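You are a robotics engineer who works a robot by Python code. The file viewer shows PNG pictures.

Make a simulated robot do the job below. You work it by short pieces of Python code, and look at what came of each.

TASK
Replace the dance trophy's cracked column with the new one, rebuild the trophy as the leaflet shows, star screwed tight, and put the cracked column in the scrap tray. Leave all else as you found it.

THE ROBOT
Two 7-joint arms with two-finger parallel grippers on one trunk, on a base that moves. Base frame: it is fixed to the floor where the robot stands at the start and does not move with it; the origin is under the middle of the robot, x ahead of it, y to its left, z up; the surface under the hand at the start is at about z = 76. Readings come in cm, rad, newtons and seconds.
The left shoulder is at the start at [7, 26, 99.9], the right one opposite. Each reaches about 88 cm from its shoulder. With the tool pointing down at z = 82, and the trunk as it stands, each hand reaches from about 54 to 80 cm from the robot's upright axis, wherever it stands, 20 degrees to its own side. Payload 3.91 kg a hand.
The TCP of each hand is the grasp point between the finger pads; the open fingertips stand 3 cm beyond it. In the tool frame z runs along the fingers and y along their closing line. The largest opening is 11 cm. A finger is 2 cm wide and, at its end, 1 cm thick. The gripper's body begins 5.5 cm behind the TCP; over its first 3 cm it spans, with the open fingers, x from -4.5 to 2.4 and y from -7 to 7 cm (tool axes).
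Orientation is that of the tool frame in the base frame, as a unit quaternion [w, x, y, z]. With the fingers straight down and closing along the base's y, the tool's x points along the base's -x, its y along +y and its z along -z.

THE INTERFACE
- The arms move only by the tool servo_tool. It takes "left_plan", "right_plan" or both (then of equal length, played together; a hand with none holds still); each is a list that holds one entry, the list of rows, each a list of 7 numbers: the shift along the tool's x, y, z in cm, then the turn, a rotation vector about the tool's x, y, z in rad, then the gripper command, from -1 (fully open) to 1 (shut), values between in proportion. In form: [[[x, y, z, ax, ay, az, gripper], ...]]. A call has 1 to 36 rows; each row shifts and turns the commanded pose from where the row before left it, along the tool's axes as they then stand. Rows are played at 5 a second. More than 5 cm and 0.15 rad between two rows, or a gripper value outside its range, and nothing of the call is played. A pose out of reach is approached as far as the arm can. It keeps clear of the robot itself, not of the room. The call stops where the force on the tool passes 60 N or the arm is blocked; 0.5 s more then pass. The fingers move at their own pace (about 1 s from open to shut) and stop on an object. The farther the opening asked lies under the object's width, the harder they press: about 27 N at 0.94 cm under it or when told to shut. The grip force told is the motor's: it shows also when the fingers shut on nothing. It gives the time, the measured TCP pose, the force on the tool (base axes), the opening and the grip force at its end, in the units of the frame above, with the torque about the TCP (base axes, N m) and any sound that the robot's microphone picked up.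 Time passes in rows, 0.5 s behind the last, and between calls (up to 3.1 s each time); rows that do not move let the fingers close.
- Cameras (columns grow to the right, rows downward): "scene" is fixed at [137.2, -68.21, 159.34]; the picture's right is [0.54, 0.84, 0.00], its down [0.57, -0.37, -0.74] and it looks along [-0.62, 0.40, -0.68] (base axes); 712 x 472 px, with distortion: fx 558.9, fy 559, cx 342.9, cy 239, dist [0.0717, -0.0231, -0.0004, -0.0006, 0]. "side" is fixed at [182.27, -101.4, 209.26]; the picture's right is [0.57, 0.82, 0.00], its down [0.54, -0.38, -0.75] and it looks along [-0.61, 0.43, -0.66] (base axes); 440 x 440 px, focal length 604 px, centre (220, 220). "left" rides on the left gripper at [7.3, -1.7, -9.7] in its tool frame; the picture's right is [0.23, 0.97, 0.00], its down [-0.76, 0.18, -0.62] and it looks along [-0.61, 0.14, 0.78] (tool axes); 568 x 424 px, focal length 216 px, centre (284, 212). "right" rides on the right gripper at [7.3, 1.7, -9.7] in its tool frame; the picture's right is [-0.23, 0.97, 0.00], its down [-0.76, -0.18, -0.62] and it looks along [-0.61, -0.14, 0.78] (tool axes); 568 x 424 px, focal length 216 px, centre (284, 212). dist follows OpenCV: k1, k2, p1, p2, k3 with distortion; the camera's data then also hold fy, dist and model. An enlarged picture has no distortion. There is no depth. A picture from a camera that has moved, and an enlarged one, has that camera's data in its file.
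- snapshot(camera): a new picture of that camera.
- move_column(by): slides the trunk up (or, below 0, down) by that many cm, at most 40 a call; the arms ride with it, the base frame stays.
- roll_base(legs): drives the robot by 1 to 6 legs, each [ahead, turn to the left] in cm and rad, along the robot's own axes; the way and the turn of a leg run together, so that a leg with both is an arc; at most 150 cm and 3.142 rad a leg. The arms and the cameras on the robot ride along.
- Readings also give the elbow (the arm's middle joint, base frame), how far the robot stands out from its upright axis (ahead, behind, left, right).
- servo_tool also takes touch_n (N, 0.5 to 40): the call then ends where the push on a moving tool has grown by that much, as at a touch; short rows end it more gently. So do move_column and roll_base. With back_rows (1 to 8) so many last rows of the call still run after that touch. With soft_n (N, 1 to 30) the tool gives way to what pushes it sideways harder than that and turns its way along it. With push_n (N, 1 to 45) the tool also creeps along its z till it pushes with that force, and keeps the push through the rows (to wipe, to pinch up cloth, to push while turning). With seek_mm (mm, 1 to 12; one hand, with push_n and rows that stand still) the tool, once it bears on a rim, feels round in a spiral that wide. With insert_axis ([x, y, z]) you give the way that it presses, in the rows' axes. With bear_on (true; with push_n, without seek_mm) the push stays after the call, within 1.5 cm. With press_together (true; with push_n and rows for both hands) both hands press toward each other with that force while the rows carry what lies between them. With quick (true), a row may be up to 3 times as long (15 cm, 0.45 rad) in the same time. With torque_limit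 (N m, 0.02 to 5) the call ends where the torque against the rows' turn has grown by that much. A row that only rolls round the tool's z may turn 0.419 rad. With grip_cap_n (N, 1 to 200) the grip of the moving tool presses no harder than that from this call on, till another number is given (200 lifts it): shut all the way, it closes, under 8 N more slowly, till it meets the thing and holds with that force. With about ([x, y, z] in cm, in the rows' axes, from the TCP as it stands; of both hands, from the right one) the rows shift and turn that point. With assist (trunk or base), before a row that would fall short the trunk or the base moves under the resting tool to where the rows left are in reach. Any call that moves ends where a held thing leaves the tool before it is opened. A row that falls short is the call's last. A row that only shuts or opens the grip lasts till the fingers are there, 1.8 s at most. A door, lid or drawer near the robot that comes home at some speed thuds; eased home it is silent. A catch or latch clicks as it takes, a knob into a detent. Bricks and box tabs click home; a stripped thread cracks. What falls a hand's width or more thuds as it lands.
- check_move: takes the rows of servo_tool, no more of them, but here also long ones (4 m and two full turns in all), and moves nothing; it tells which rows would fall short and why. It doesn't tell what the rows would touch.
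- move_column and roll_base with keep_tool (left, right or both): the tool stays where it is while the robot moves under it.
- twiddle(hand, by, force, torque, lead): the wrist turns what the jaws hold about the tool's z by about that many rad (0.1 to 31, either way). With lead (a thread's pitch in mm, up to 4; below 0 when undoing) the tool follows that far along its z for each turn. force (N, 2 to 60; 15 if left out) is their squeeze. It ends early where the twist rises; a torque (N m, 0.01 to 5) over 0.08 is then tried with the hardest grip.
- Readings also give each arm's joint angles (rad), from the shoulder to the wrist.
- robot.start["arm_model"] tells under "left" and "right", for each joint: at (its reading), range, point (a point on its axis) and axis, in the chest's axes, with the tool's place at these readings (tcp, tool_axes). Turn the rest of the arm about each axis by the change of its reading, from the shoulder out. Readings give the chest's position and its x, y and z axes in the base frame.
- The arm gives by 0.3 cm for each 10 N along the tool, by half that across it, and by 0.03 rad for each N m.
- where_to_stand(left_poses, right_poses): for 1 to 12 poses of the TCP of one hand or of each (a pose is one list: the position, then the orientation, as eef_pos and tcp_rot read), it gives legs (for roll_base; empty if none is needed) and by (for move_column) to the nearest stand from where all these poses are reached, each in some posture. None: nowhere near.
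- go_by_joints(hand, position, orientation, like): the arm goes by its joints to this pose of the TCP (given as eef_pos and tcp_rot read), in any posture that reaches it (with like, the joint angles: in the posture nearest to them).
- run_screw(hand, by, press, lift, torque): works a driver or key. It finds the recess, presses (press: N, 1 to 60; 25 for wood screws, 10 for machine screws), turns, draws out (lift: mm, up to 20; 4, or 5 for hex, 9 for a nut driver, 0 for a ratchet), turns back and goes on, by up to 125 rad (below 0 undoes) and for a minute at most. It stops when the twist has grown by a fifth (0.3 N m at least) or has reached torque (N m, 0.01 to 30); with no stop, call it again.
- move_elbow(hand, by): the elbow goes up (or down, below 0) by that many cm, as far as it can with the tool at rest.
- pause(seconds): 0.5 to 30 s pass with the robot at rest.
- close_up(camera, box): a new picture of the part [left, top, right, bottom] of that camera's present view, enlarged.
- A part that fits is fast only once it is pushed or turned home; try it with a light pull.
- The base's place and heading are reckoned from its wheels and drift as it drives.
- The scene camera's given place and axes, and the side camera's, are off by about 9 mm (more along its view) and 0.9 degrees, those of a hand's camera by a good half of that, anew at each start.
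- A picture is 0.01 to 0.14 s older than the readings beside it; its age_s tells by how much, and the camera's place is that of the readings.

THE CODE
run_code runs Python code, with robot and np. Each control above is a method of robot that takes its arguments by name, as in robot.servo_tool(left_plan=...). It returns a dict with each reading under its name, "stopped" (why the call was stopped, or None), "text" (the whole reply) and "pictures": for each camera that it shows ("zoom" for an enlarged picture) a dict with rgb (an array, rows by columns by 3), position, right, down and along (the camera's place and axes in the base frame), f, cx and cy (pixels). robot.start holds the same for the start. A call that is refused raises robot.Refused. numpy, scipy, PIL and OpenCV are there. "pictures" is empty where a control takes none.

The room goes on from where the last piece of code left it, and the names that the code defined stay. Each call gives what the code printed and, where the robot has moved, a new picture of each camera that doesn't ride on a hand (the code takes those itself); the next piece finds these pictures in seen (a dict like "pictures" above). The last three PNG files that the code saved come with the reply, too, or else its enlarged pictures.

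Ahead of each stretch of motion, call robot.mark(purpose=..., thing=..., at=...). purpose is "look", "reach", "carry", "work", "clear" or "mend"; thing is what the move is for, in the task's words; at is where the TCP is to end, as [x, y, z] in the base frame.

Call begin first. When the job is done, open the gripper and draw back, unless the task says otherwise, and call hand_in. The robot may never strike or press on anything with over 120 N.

Request:
begin()

```text
The code runs in /workdir/runs/start0.
clock: 0.0
left_eef_pos: [57.99, 25.51, 106.96]
left_tcp_rot: [0.0, -0.001, 1.0, 0.0]
left_wrist_force: [0.0, 0.3, 0.2]
left_wrist_torque: [-0.02, 0.0, 0.0]
left_opening: 11.02
left_finger_force: 0.0
left_joint angles: [2.464, 0.119, -2.539, 1.084, -1.459, 1.122, 2.128]
left_elbow: [32.72, 28.7, 127.85]
right_eef_pos: [52.8, -26.28, 105.76]
right_tcp_rot: [0.0, 0.001, 1.0, 0.0]
right_wrist_force: [-0.4, 0.0, 0.3]
right_wrist_torque: [0.01, 0.01, 0.0]
right_opening: 10.98
right_finger_force: 0.0
right_joint angles: [2.531, 0.333, -2.286, 1.435, -1.459, 0.911, 2.386]
right_elbow: [29.45, -36.05, 128.66]
trunk travel left (down, up): [-50.9, 43.1]
robot x, y, heading: [-0.08, -0.22, 0.001]
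stands out: [63.2, 28.4, 36.6, 44.4]
chest position: [0.08, 0.02, 99.94]
chest axes: [[1.0, 0.0, -0.0002], [0.0, 1.0, 0.0], [0.0002, 0.0, 1.0]]
at 0 s; pictures: scene, side
```

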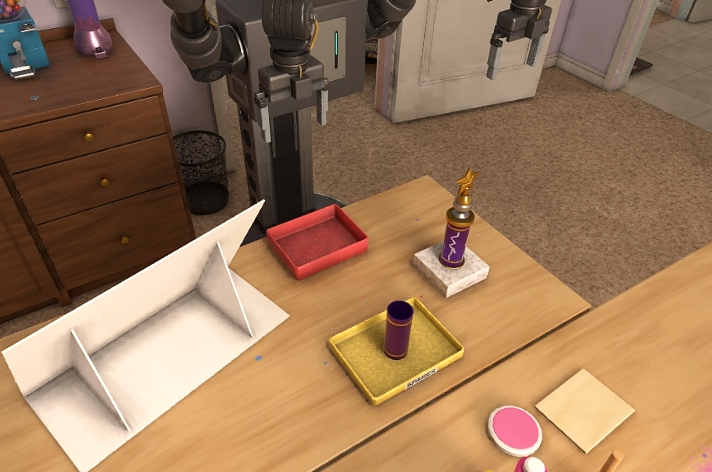

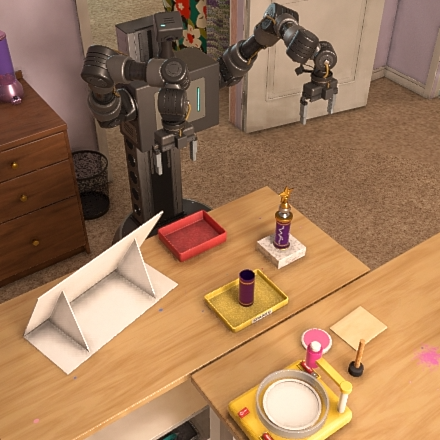

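```python
from PIL import Image
import cv2, json
def save(p,name,scale=1):
    im=Image.fromarray(p['rgb'].astype(np.uint8))
    if scale!=1: im=im.resize((int(im.width*scale),int(im.height*scale)),Image.LANCZOS)
    im.save(name)
print(robot.start.keys())
L=robot.snapshot(camera='left')['pictures']; R=robot.snapshot(camera='right')['pictures']
print(L.keys())
L0=L['left'];R0=R['right']
for k,v in L0.items():
    if k!='rgb': print(k,v)
save(L0,'l.png',2);save(R0,'r.png',2)
z=robot.close_up(camera='scene',box=[400,150,520,310])['pictures']['zoom']
print({k:v for k,v in z.items() if k!='rgb'}, z['rgb'].shape)
save(z,'z.png')
print(robot.start['arm_model'])
```

```text
dict_keys(['stopped', 'text', 'clock', 'left_eef_pos', 'left_tcp_rot', 'left_wrist_force', 'left_wrist_torque', 'left_opening', 'left_finger_force', 'left_joint angles', 'left_elbow', 'right_eef_pos', 'right_tcp_rot', 'right_wrist_force', 'right_wrist_torque', 'right_opening', 'right_finger_force', 'right_joint angles', 'right_elbow', 'trunk travel left (down, up)', 'robot x, y, heading', 'stands out', 'chest position', 'chest axes', 'pictures', 'arm_model'])
dict_keys(['left'])
position [ 50.7   24.09 116.89]
right [-0.2269  0.9739  0.0016]
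down [0.7617 0.1764 0.6233]
along [ 0.6068  0.1426 -0.782 ]
f 215.9
cx 284.0
cy 212.0
age_s 0.021
{'position': array([137.2 , -68.21, 159.34]), 'right': array([0.5395, 0.842 , 0.    ]), 'down': array([ 0.5704, -0.3655, -0.7356]), 'along': array([-0.6193,  0.3968, -0.6775]), 'f': 1662.5, 'cx': 9.5, 'cy': 263.8, 'age_s': 0.047} (475, 712, 3)
{'left': {'at': [2.46353, 0.11851, -2.53945, 1.08315, -1.45997, 1.12225, 2.12843], 'range': [[-1.15192, 2.96706], [-0.40143, 2.56563], [-2.56563, 2.56563], [0.03491, 2.51327], [-1.46608, 1.46608], [-2.00713, 2.00713], [-3.00197, 3.00197]], 'point': [[6.98, 18.78, 0.01], [6.98, 26.02, 0.01], [14.05, 27.36, 8.79], [32.66, 28.75, 27.84], [54.17, 19.64, 29.52], [57.87, 25.57, 26.15], [57.87, 25.57, 20.65]], 'axis': [[0.0, -1.0, 0.0], [-0.779, 0.0, 0.6271], [-0.6227, -0.1182, -0.7735], [0.3801, 0.8184, -0.4311], [-0.2296, -0.368, -0.901], [-0.8485, 0.5293, 0.0], [0.0001, 0.0001, 1.0]], 'slides': [False, False, False, False, False, False, False], 'tcp': [57.87, 25.57, 7.15], 'tool_axes': [[-1.0, 0.0001, 0.0001], [0.0001, 1.0, -0.0001], [-0.0001, -0.0001, -1.0]]}, 'right': {'at': [2.5302, 0.33318, -2.28568, 1.43553, -1.45997, 0.91159, 2.38552], 'range': [[-1.15192, 2.96706], [-0.40143, 2.56563], [-2.56563, 2.56563], [0.03491, 2.51327], [-1.46608, 1.46608], [-2.00713, 2.00713], [-3.00197, 3.00197]], 'point': [[6.98, -18.78, 0.01], [6.98, -26.01, 0.01], [13.14, -29.72, 8.8], [29.61, -36.17, 28.76], [48.29, -22.09, 29.63], [52.75, -26.29, 24.88], [52.75, -26.29, 19.38]], 'axis': [[0.0, -1.0, 0.0], [0.819, 0.0, -0.5738], [0.5423, -0.3269, 0.774], [-0.4954, 0.6196, 0.6089], [0.4458, -0.4202, 0.7904], [0.6862, 0.7274, -0.0002], [-0.0003, 0.0, -1.0]], 'slides': [False, False, False, False, False, False, False], 'tcp': [52.74, -26.29, 5.88], 'tool_axes':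 [[-1.0, 0.0001, 0.0003], [0.0001, 1.0, 0.0], [-0.0003, 0.0, -1.0]]}}
at 0 s; pictures: l.png, r.png, z.png
```

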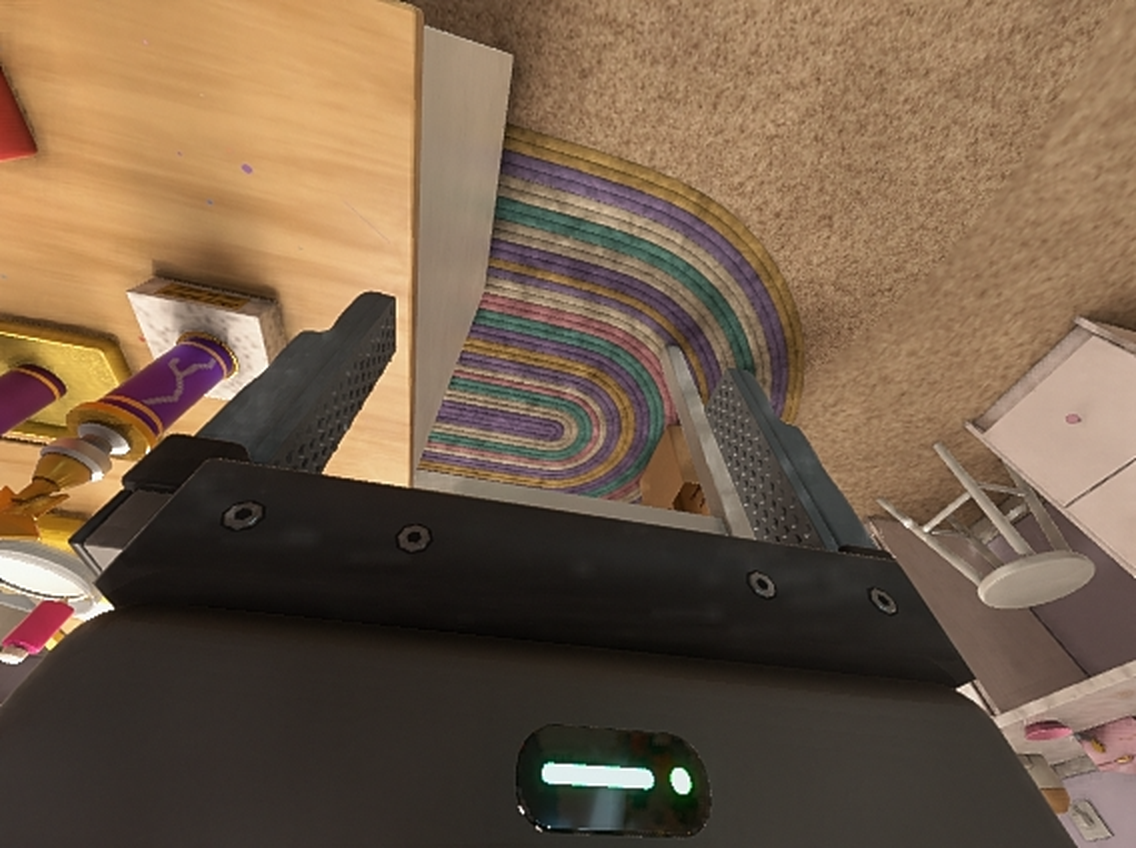

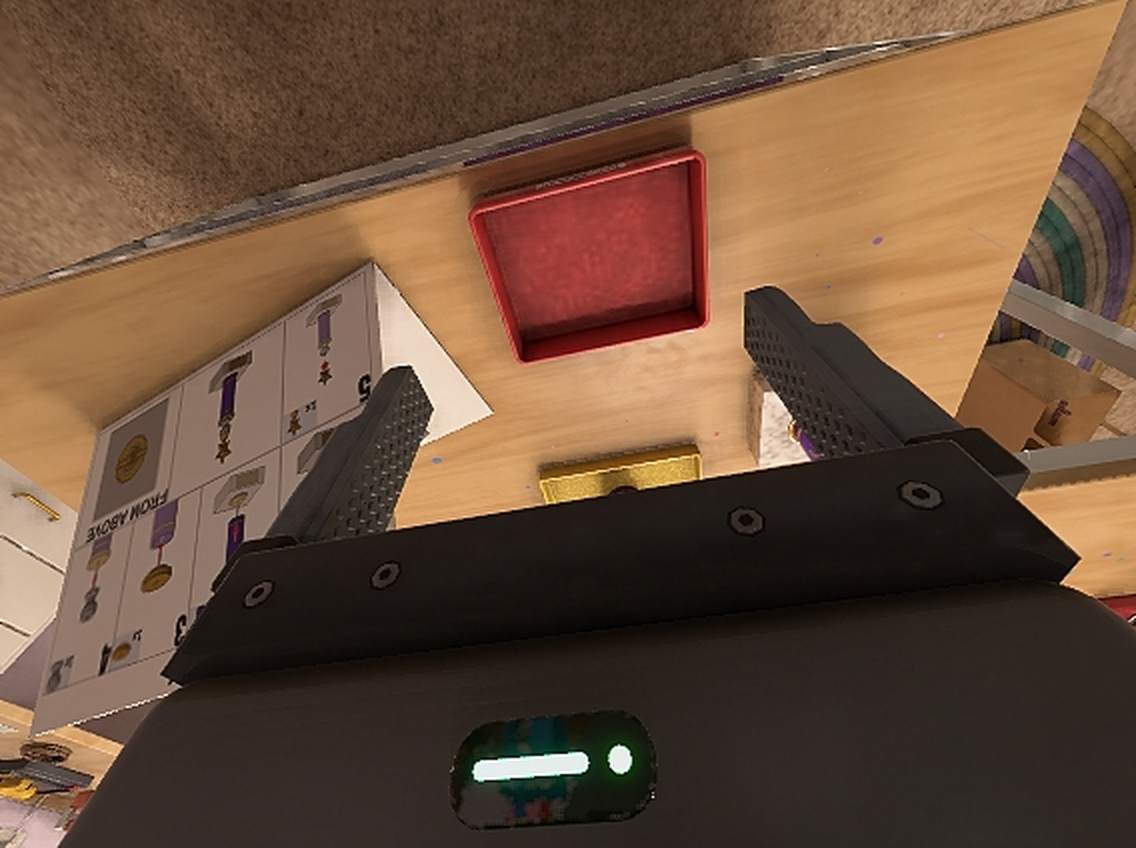

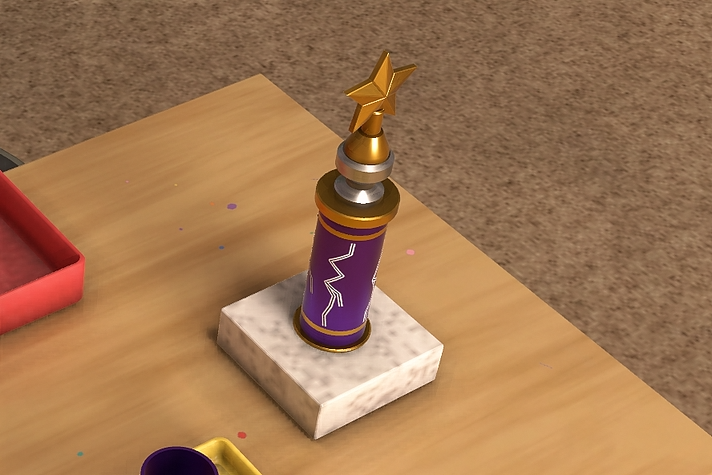

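```python
def cu(cam,box):
    return robot.close_up(camera=cam,box=box)['pictures']['zoom']
z1=cu('right',[0,115,240,375]); 
print(z1['rgb'].shape,z1['f'])
Image.fromarray(z1['rgb']).rotate(180).resize((z1['rgb'].shape[1]*2,z1['rgb'].shape[0]*2),Image.LANCZOS).save('a.png')
z2=cu('right',[100,130,200,240]);Image.fromarray(z2['rgb']).rotate(180).resize((z1['rgb'].shape[1]*2,z1['rgb'].shape[0]*2),Image.LANCZOS).save('b.png')
z3=cu('right',[10,230,130,360]);Image.fromarray(z3['rgb']).rotate(180).resize((z1['rgb'].shape[1]*2,z1['rgb'].shape[0]*2),Image.LANCZOS).save('c.png')
```

```text
(424, 568, 3) 352.0
at 0 s; pictures: a.png, b.png, c.png
```

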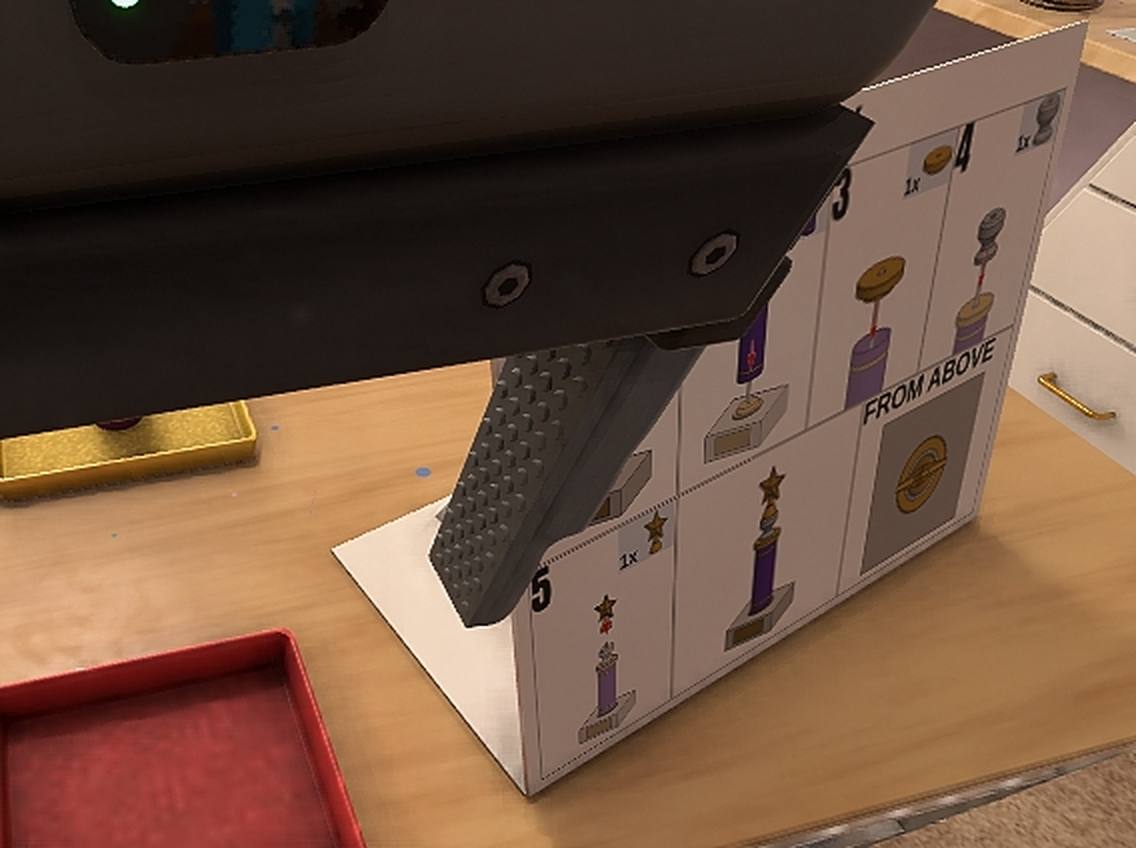

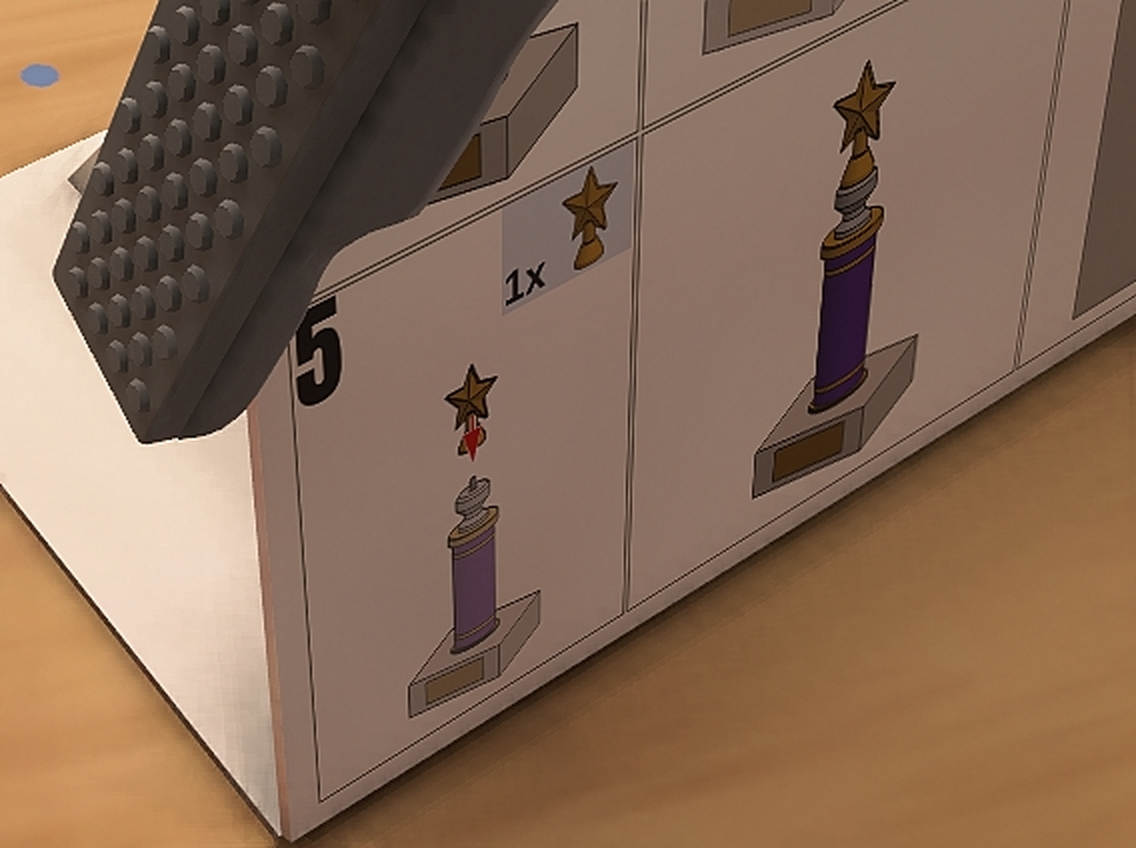

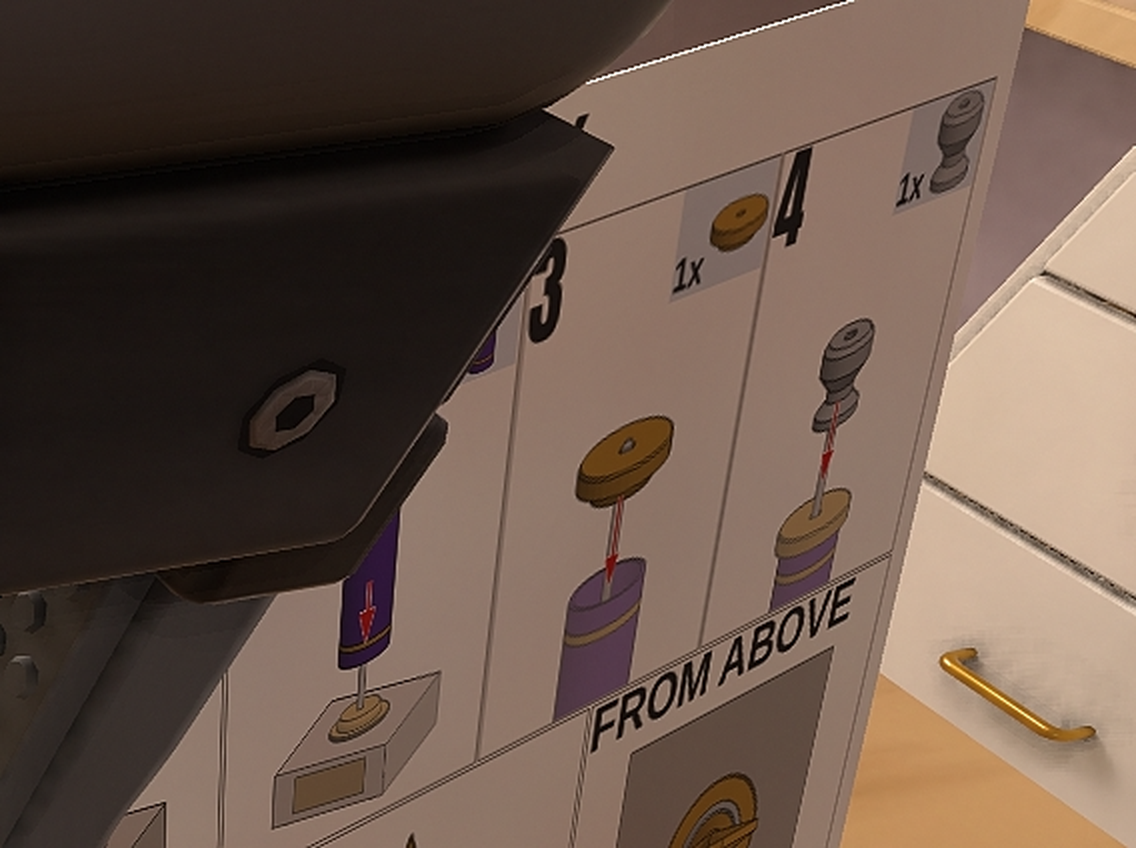

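```python
def show(z,name,rot=0,s=2):
    im=Image.fromarray(z['rgb'])
    if rot: im=im.rotate(rot,expand=True)
    im.resize((int(im.width*s),int(im.height*s)),Image.LANCZOS).save(name)
za=cu('right',[40,190,100,270]);show(za,'a.png',180)
zb=cu('scene',[440,160,490,230]);show(zb,'b.png',0,1.6)
zc=cu('left',[0,130,150,290]);show(zc,'c.png',180)
```

```text
at 0 s; pictures: a.png, b.png, c.png
```

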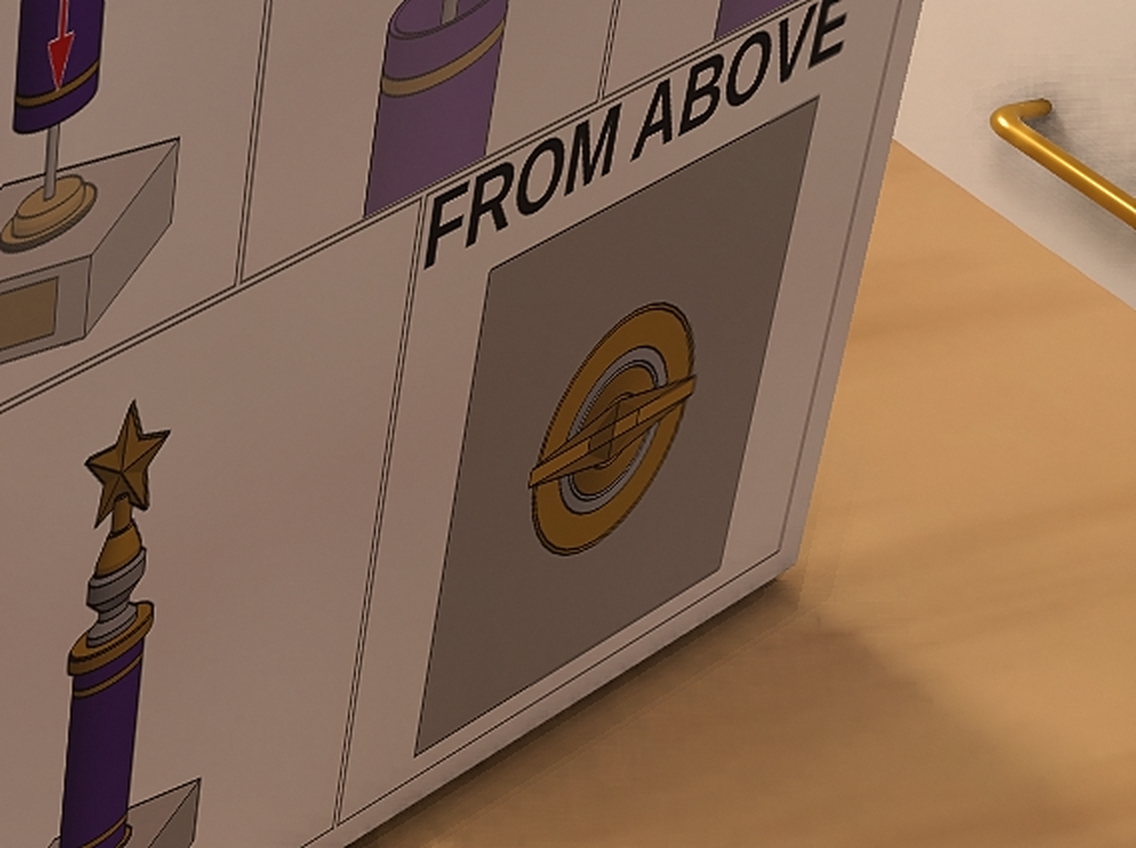

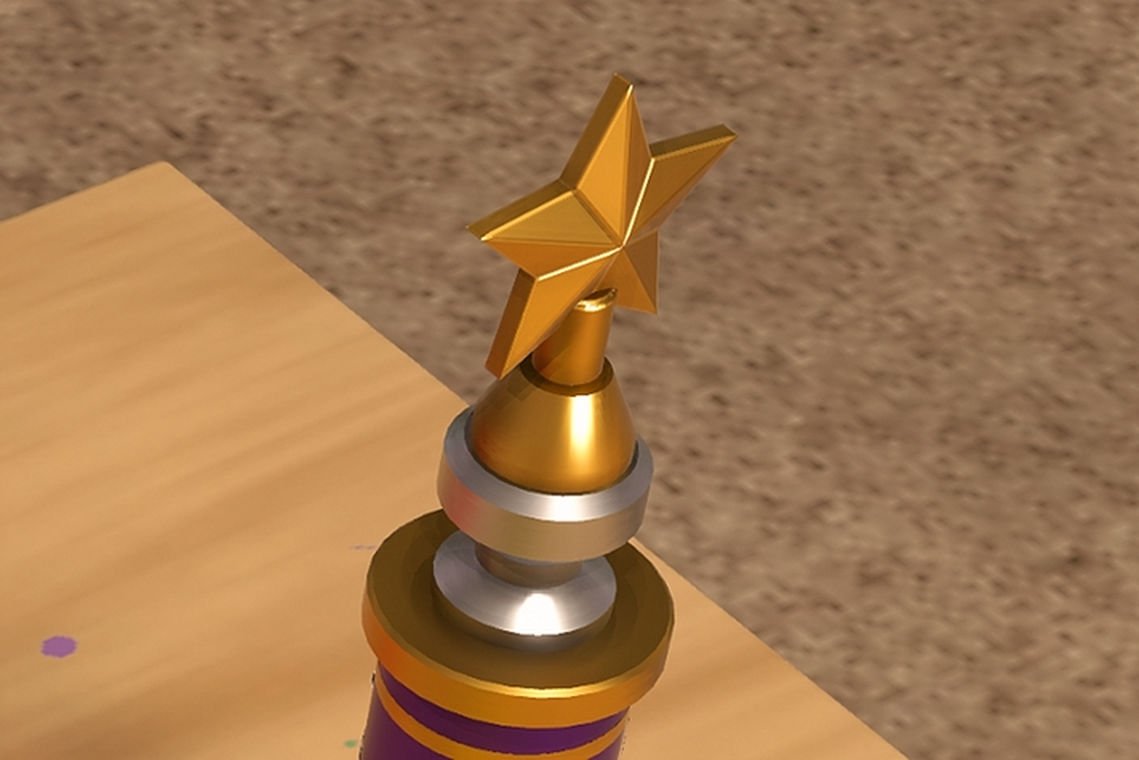

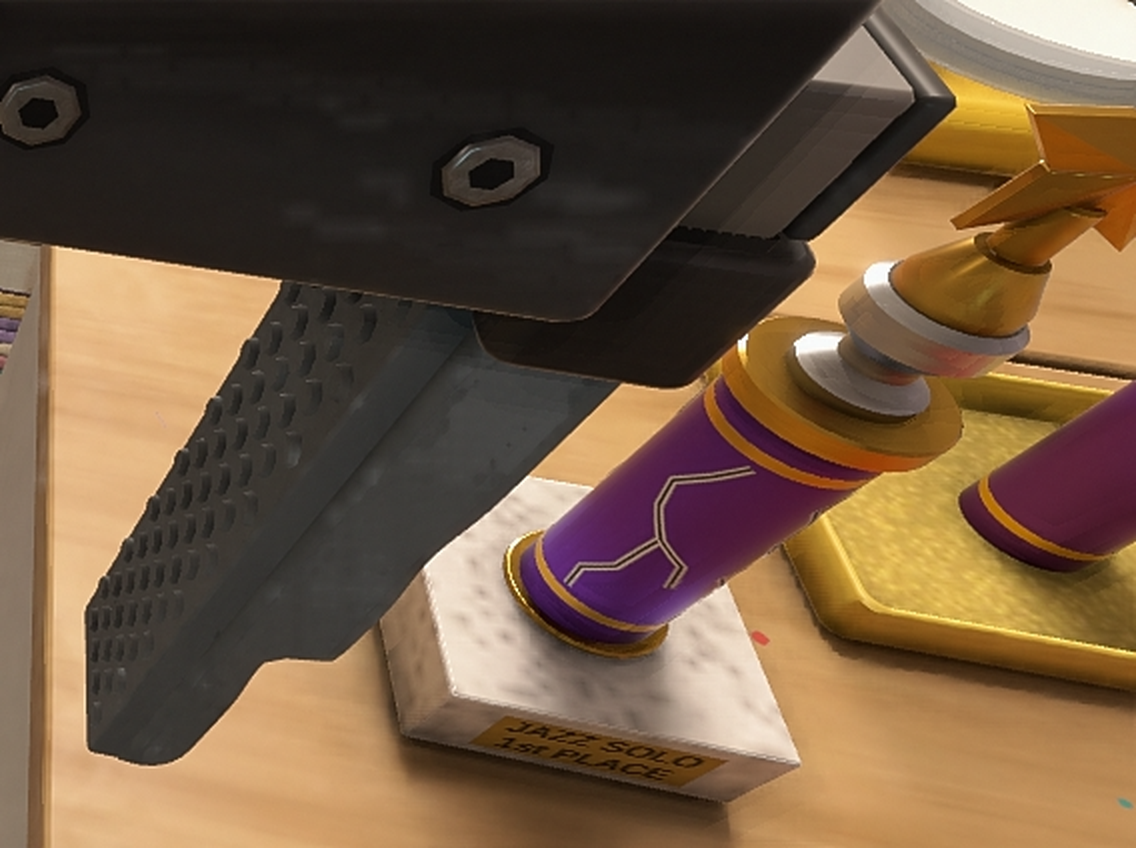

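```python
S1=cu('scene',[405,160,500,300]); show(S1,'a.png',0,2)
D1=cu('side',[250,180,320,272]); show(D1,'b.png',0,2)
S2=cu('scene',[320,285,475,410]); show(S2,'c.png',0,2)
for z in (S1,D1,S2): print(z['rgb'].shape,z['f'],z['cx'],z['cy'])
def ray(p,u,v):
    d=np.array(p['along'])+np.array(p['right'])*(u-p['cx'])/p['f']+np.array(p['down'])*(v-p['cy'])/p.get('fy',p['f'])
    return np.array(p['position'],float),d/np.linalg.norm(d)
def proj(p,X):
    d=np.array(X,float)-np.array(p['position'])
    a=d@np.array(p['along'])
    return np.array([p['cx']+p['f']*(d@np.array(p['right']))/a,p['cy']+p['f']*(d@np.array(p['down']))/a]).T
def atz(p,u,v,z):
    o,d=ray(p,u,v); return o+d*(z-o[2])/d[2]
def tri(*obs):
    A=np.zeros((3,3));b=np.zeros(3);rs=[]
    for p,u,v in obs:
        o,d=ray(p,u,v);M=np.eye(3)-np.outer(d,d);A+=M;b+=M@o;rs.append((o,M))
    X=np.linalg.solve(A,b)
    return X,[round(float(np.linalg.norm(M@(X-o))),2) for o,M in rs]
print(robot.start['pictures']['scene'].keys())
```

```text
(475, 712, 3) 1899.5 -15.1 267.7
(440, 440, 3) 2890.8 -90.9 191.3
(475, 712, 3) 2137.7 148.0 -175.2
dict_keys(['position', 'right', 'down', 'along', 'f', 'cx', 'cy', 'fy', 'dist', 'model', 'age_s', 'rgb'])
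at 0 s; pictures: a.png, b.png, c.png
```

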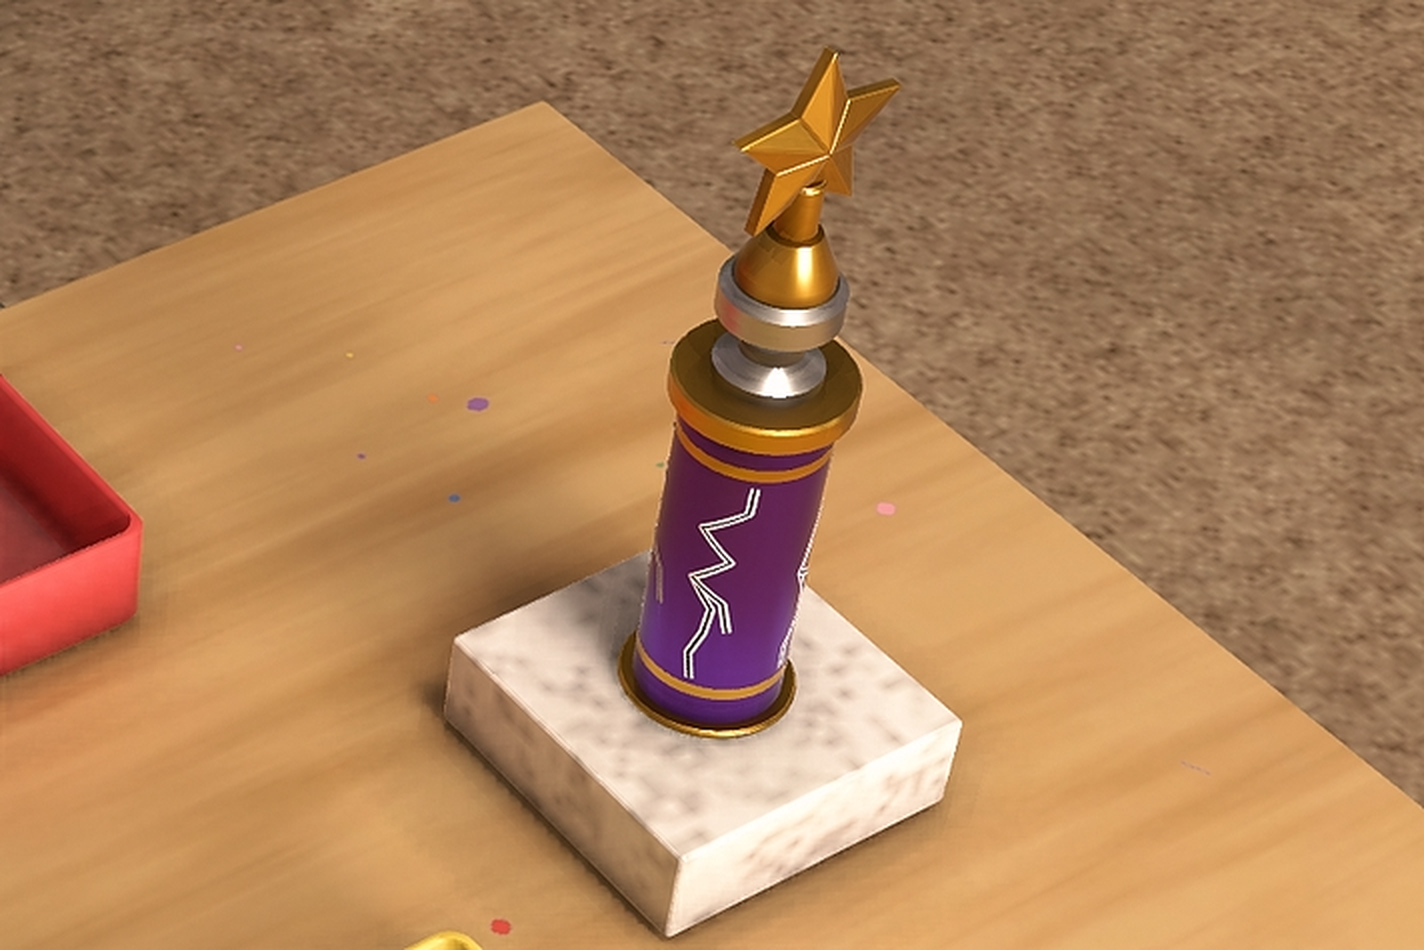

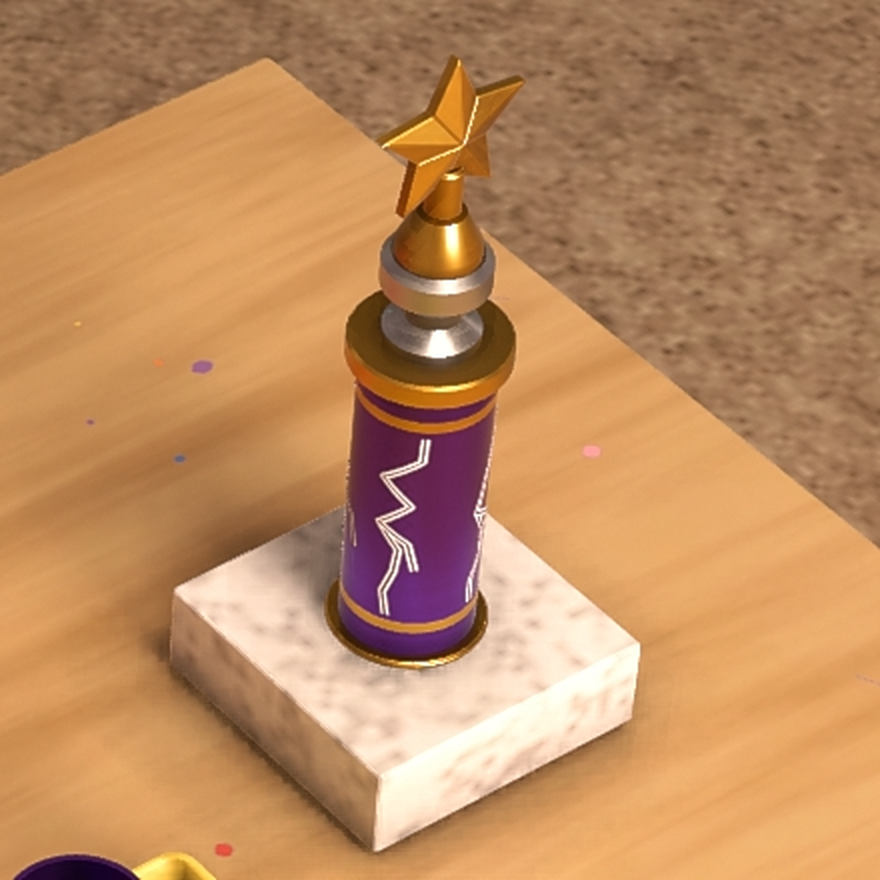

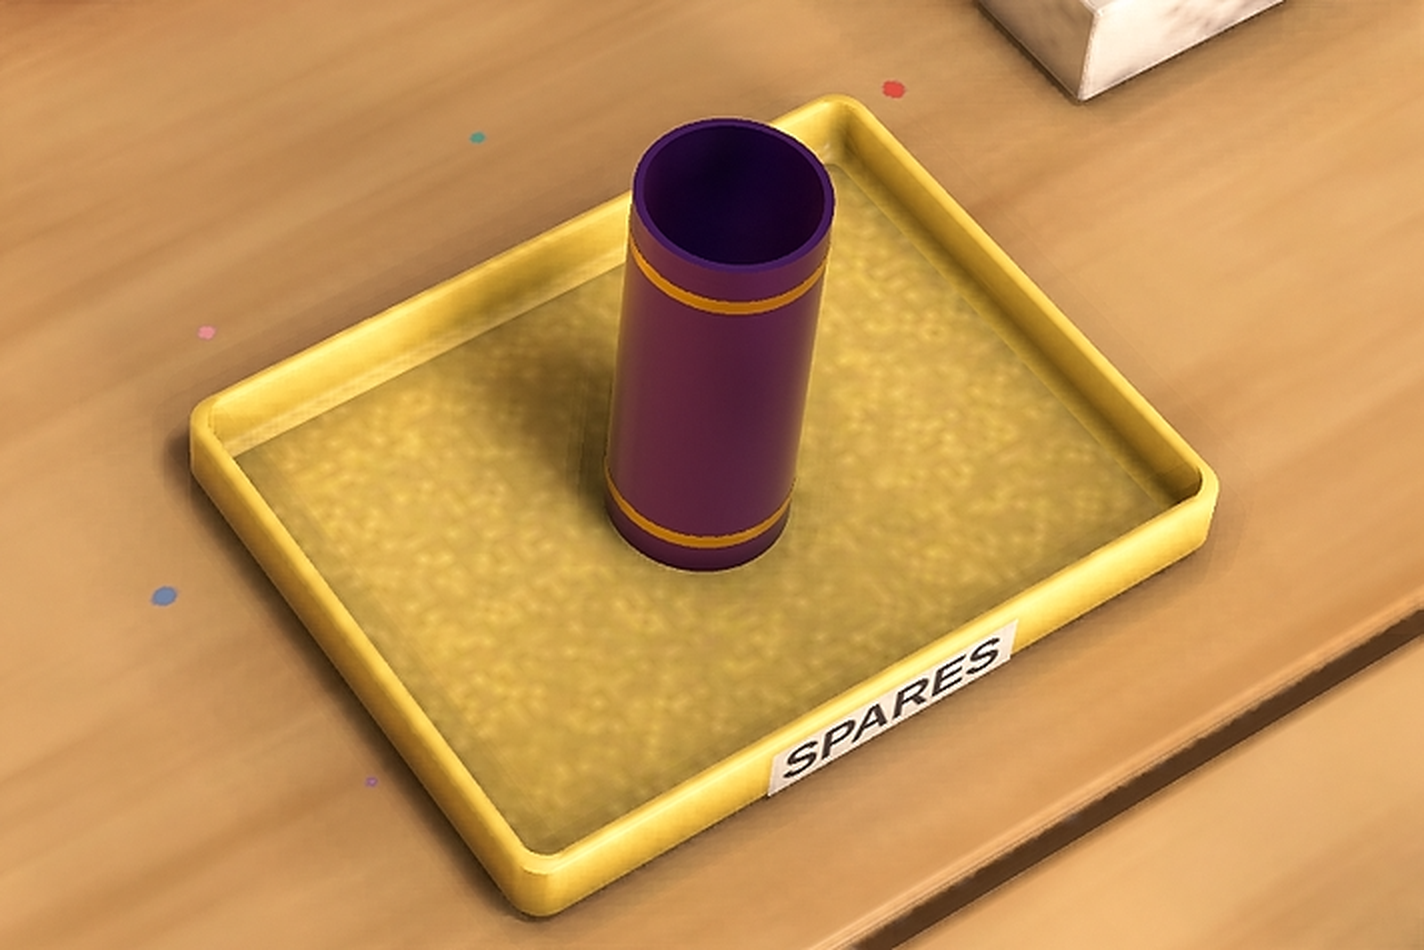

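```python
L1=cu('left',[0,60,200,230]); show(L1,'a.png',0,2)
R1=cu('right',[330,60,510,240]); show(R1,'b.png',0,2)
R2=cu('right',[200,60,380,260]); show(R2,'c.png',0,2)
for z in (L1,R1,R2): print(z['rgb'].shape,z['f'],z['cx'],z['cy'])
```

```text
(424, 568, 3) 538.4 708.3 379.1
(424, 568, 3) 508.5 -36.4 358.0
(424, 568, 3) 457.6 271.3 322.2
at 0 s; pictures: a.png, b.png, c.png
```

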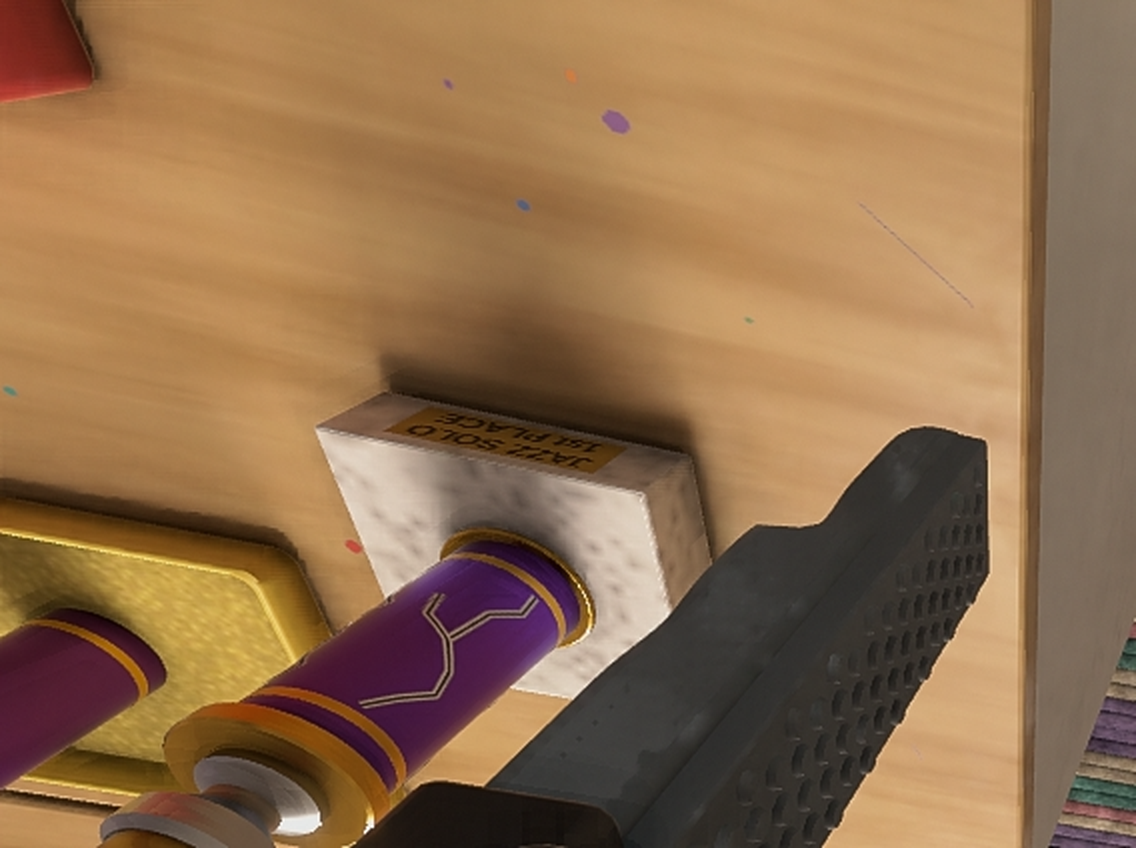

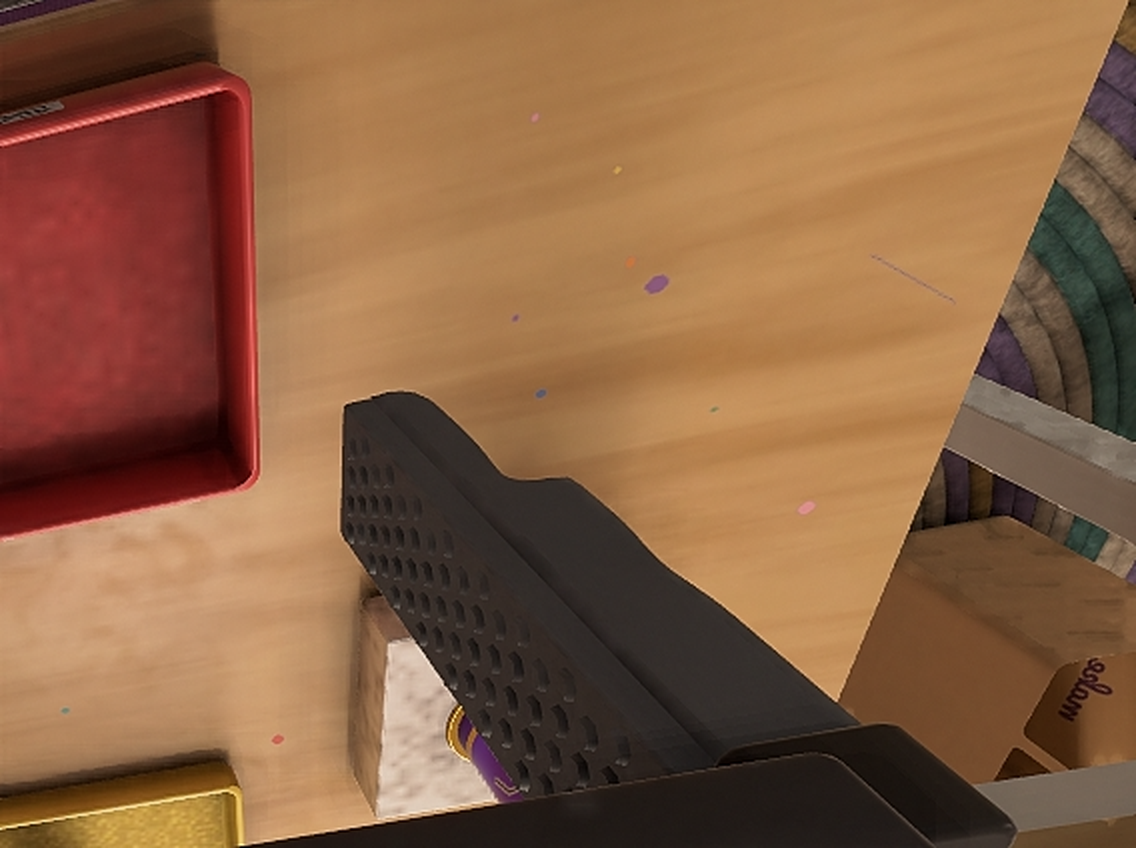

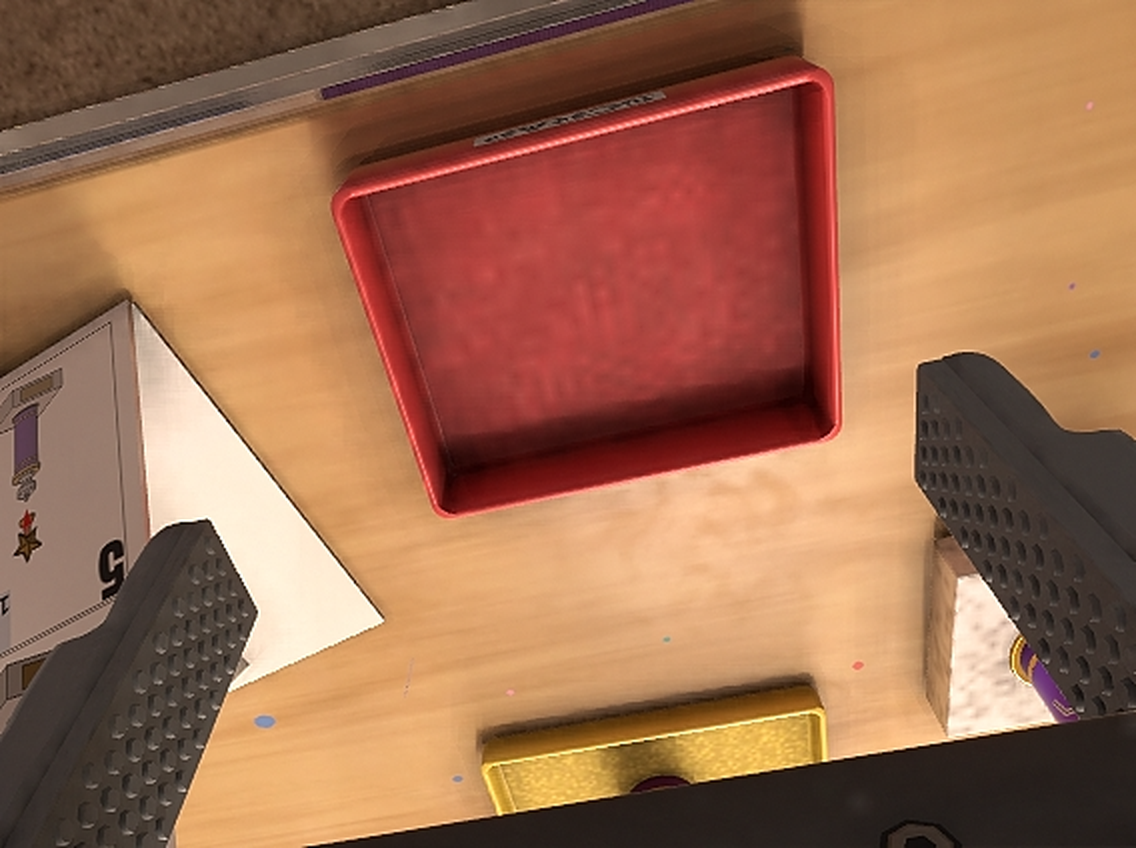

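```python
G1=cu('scene',[240,60,350,160]); show(G1,'a.png',0,2)
G2=cu('scene',[470,0,570,90]); show(G2,'b.png',0,2)
L2=cu('left',[150,120,420,300]); show(L2,'c.png',0,2)
for z in (G1,G2,L2): print(z['rgb'].shape,z['f'],z['cx'],z['cy'])
```

```text
(475, 712, 3) 2678.7 584.4 851.5
(475, 712, 3) 2993.2 -578.8 1260.3
(424, 568, 3) 454.1 281.9 216.2
at 0 s; pictures: a.png, b.png, c.png
```

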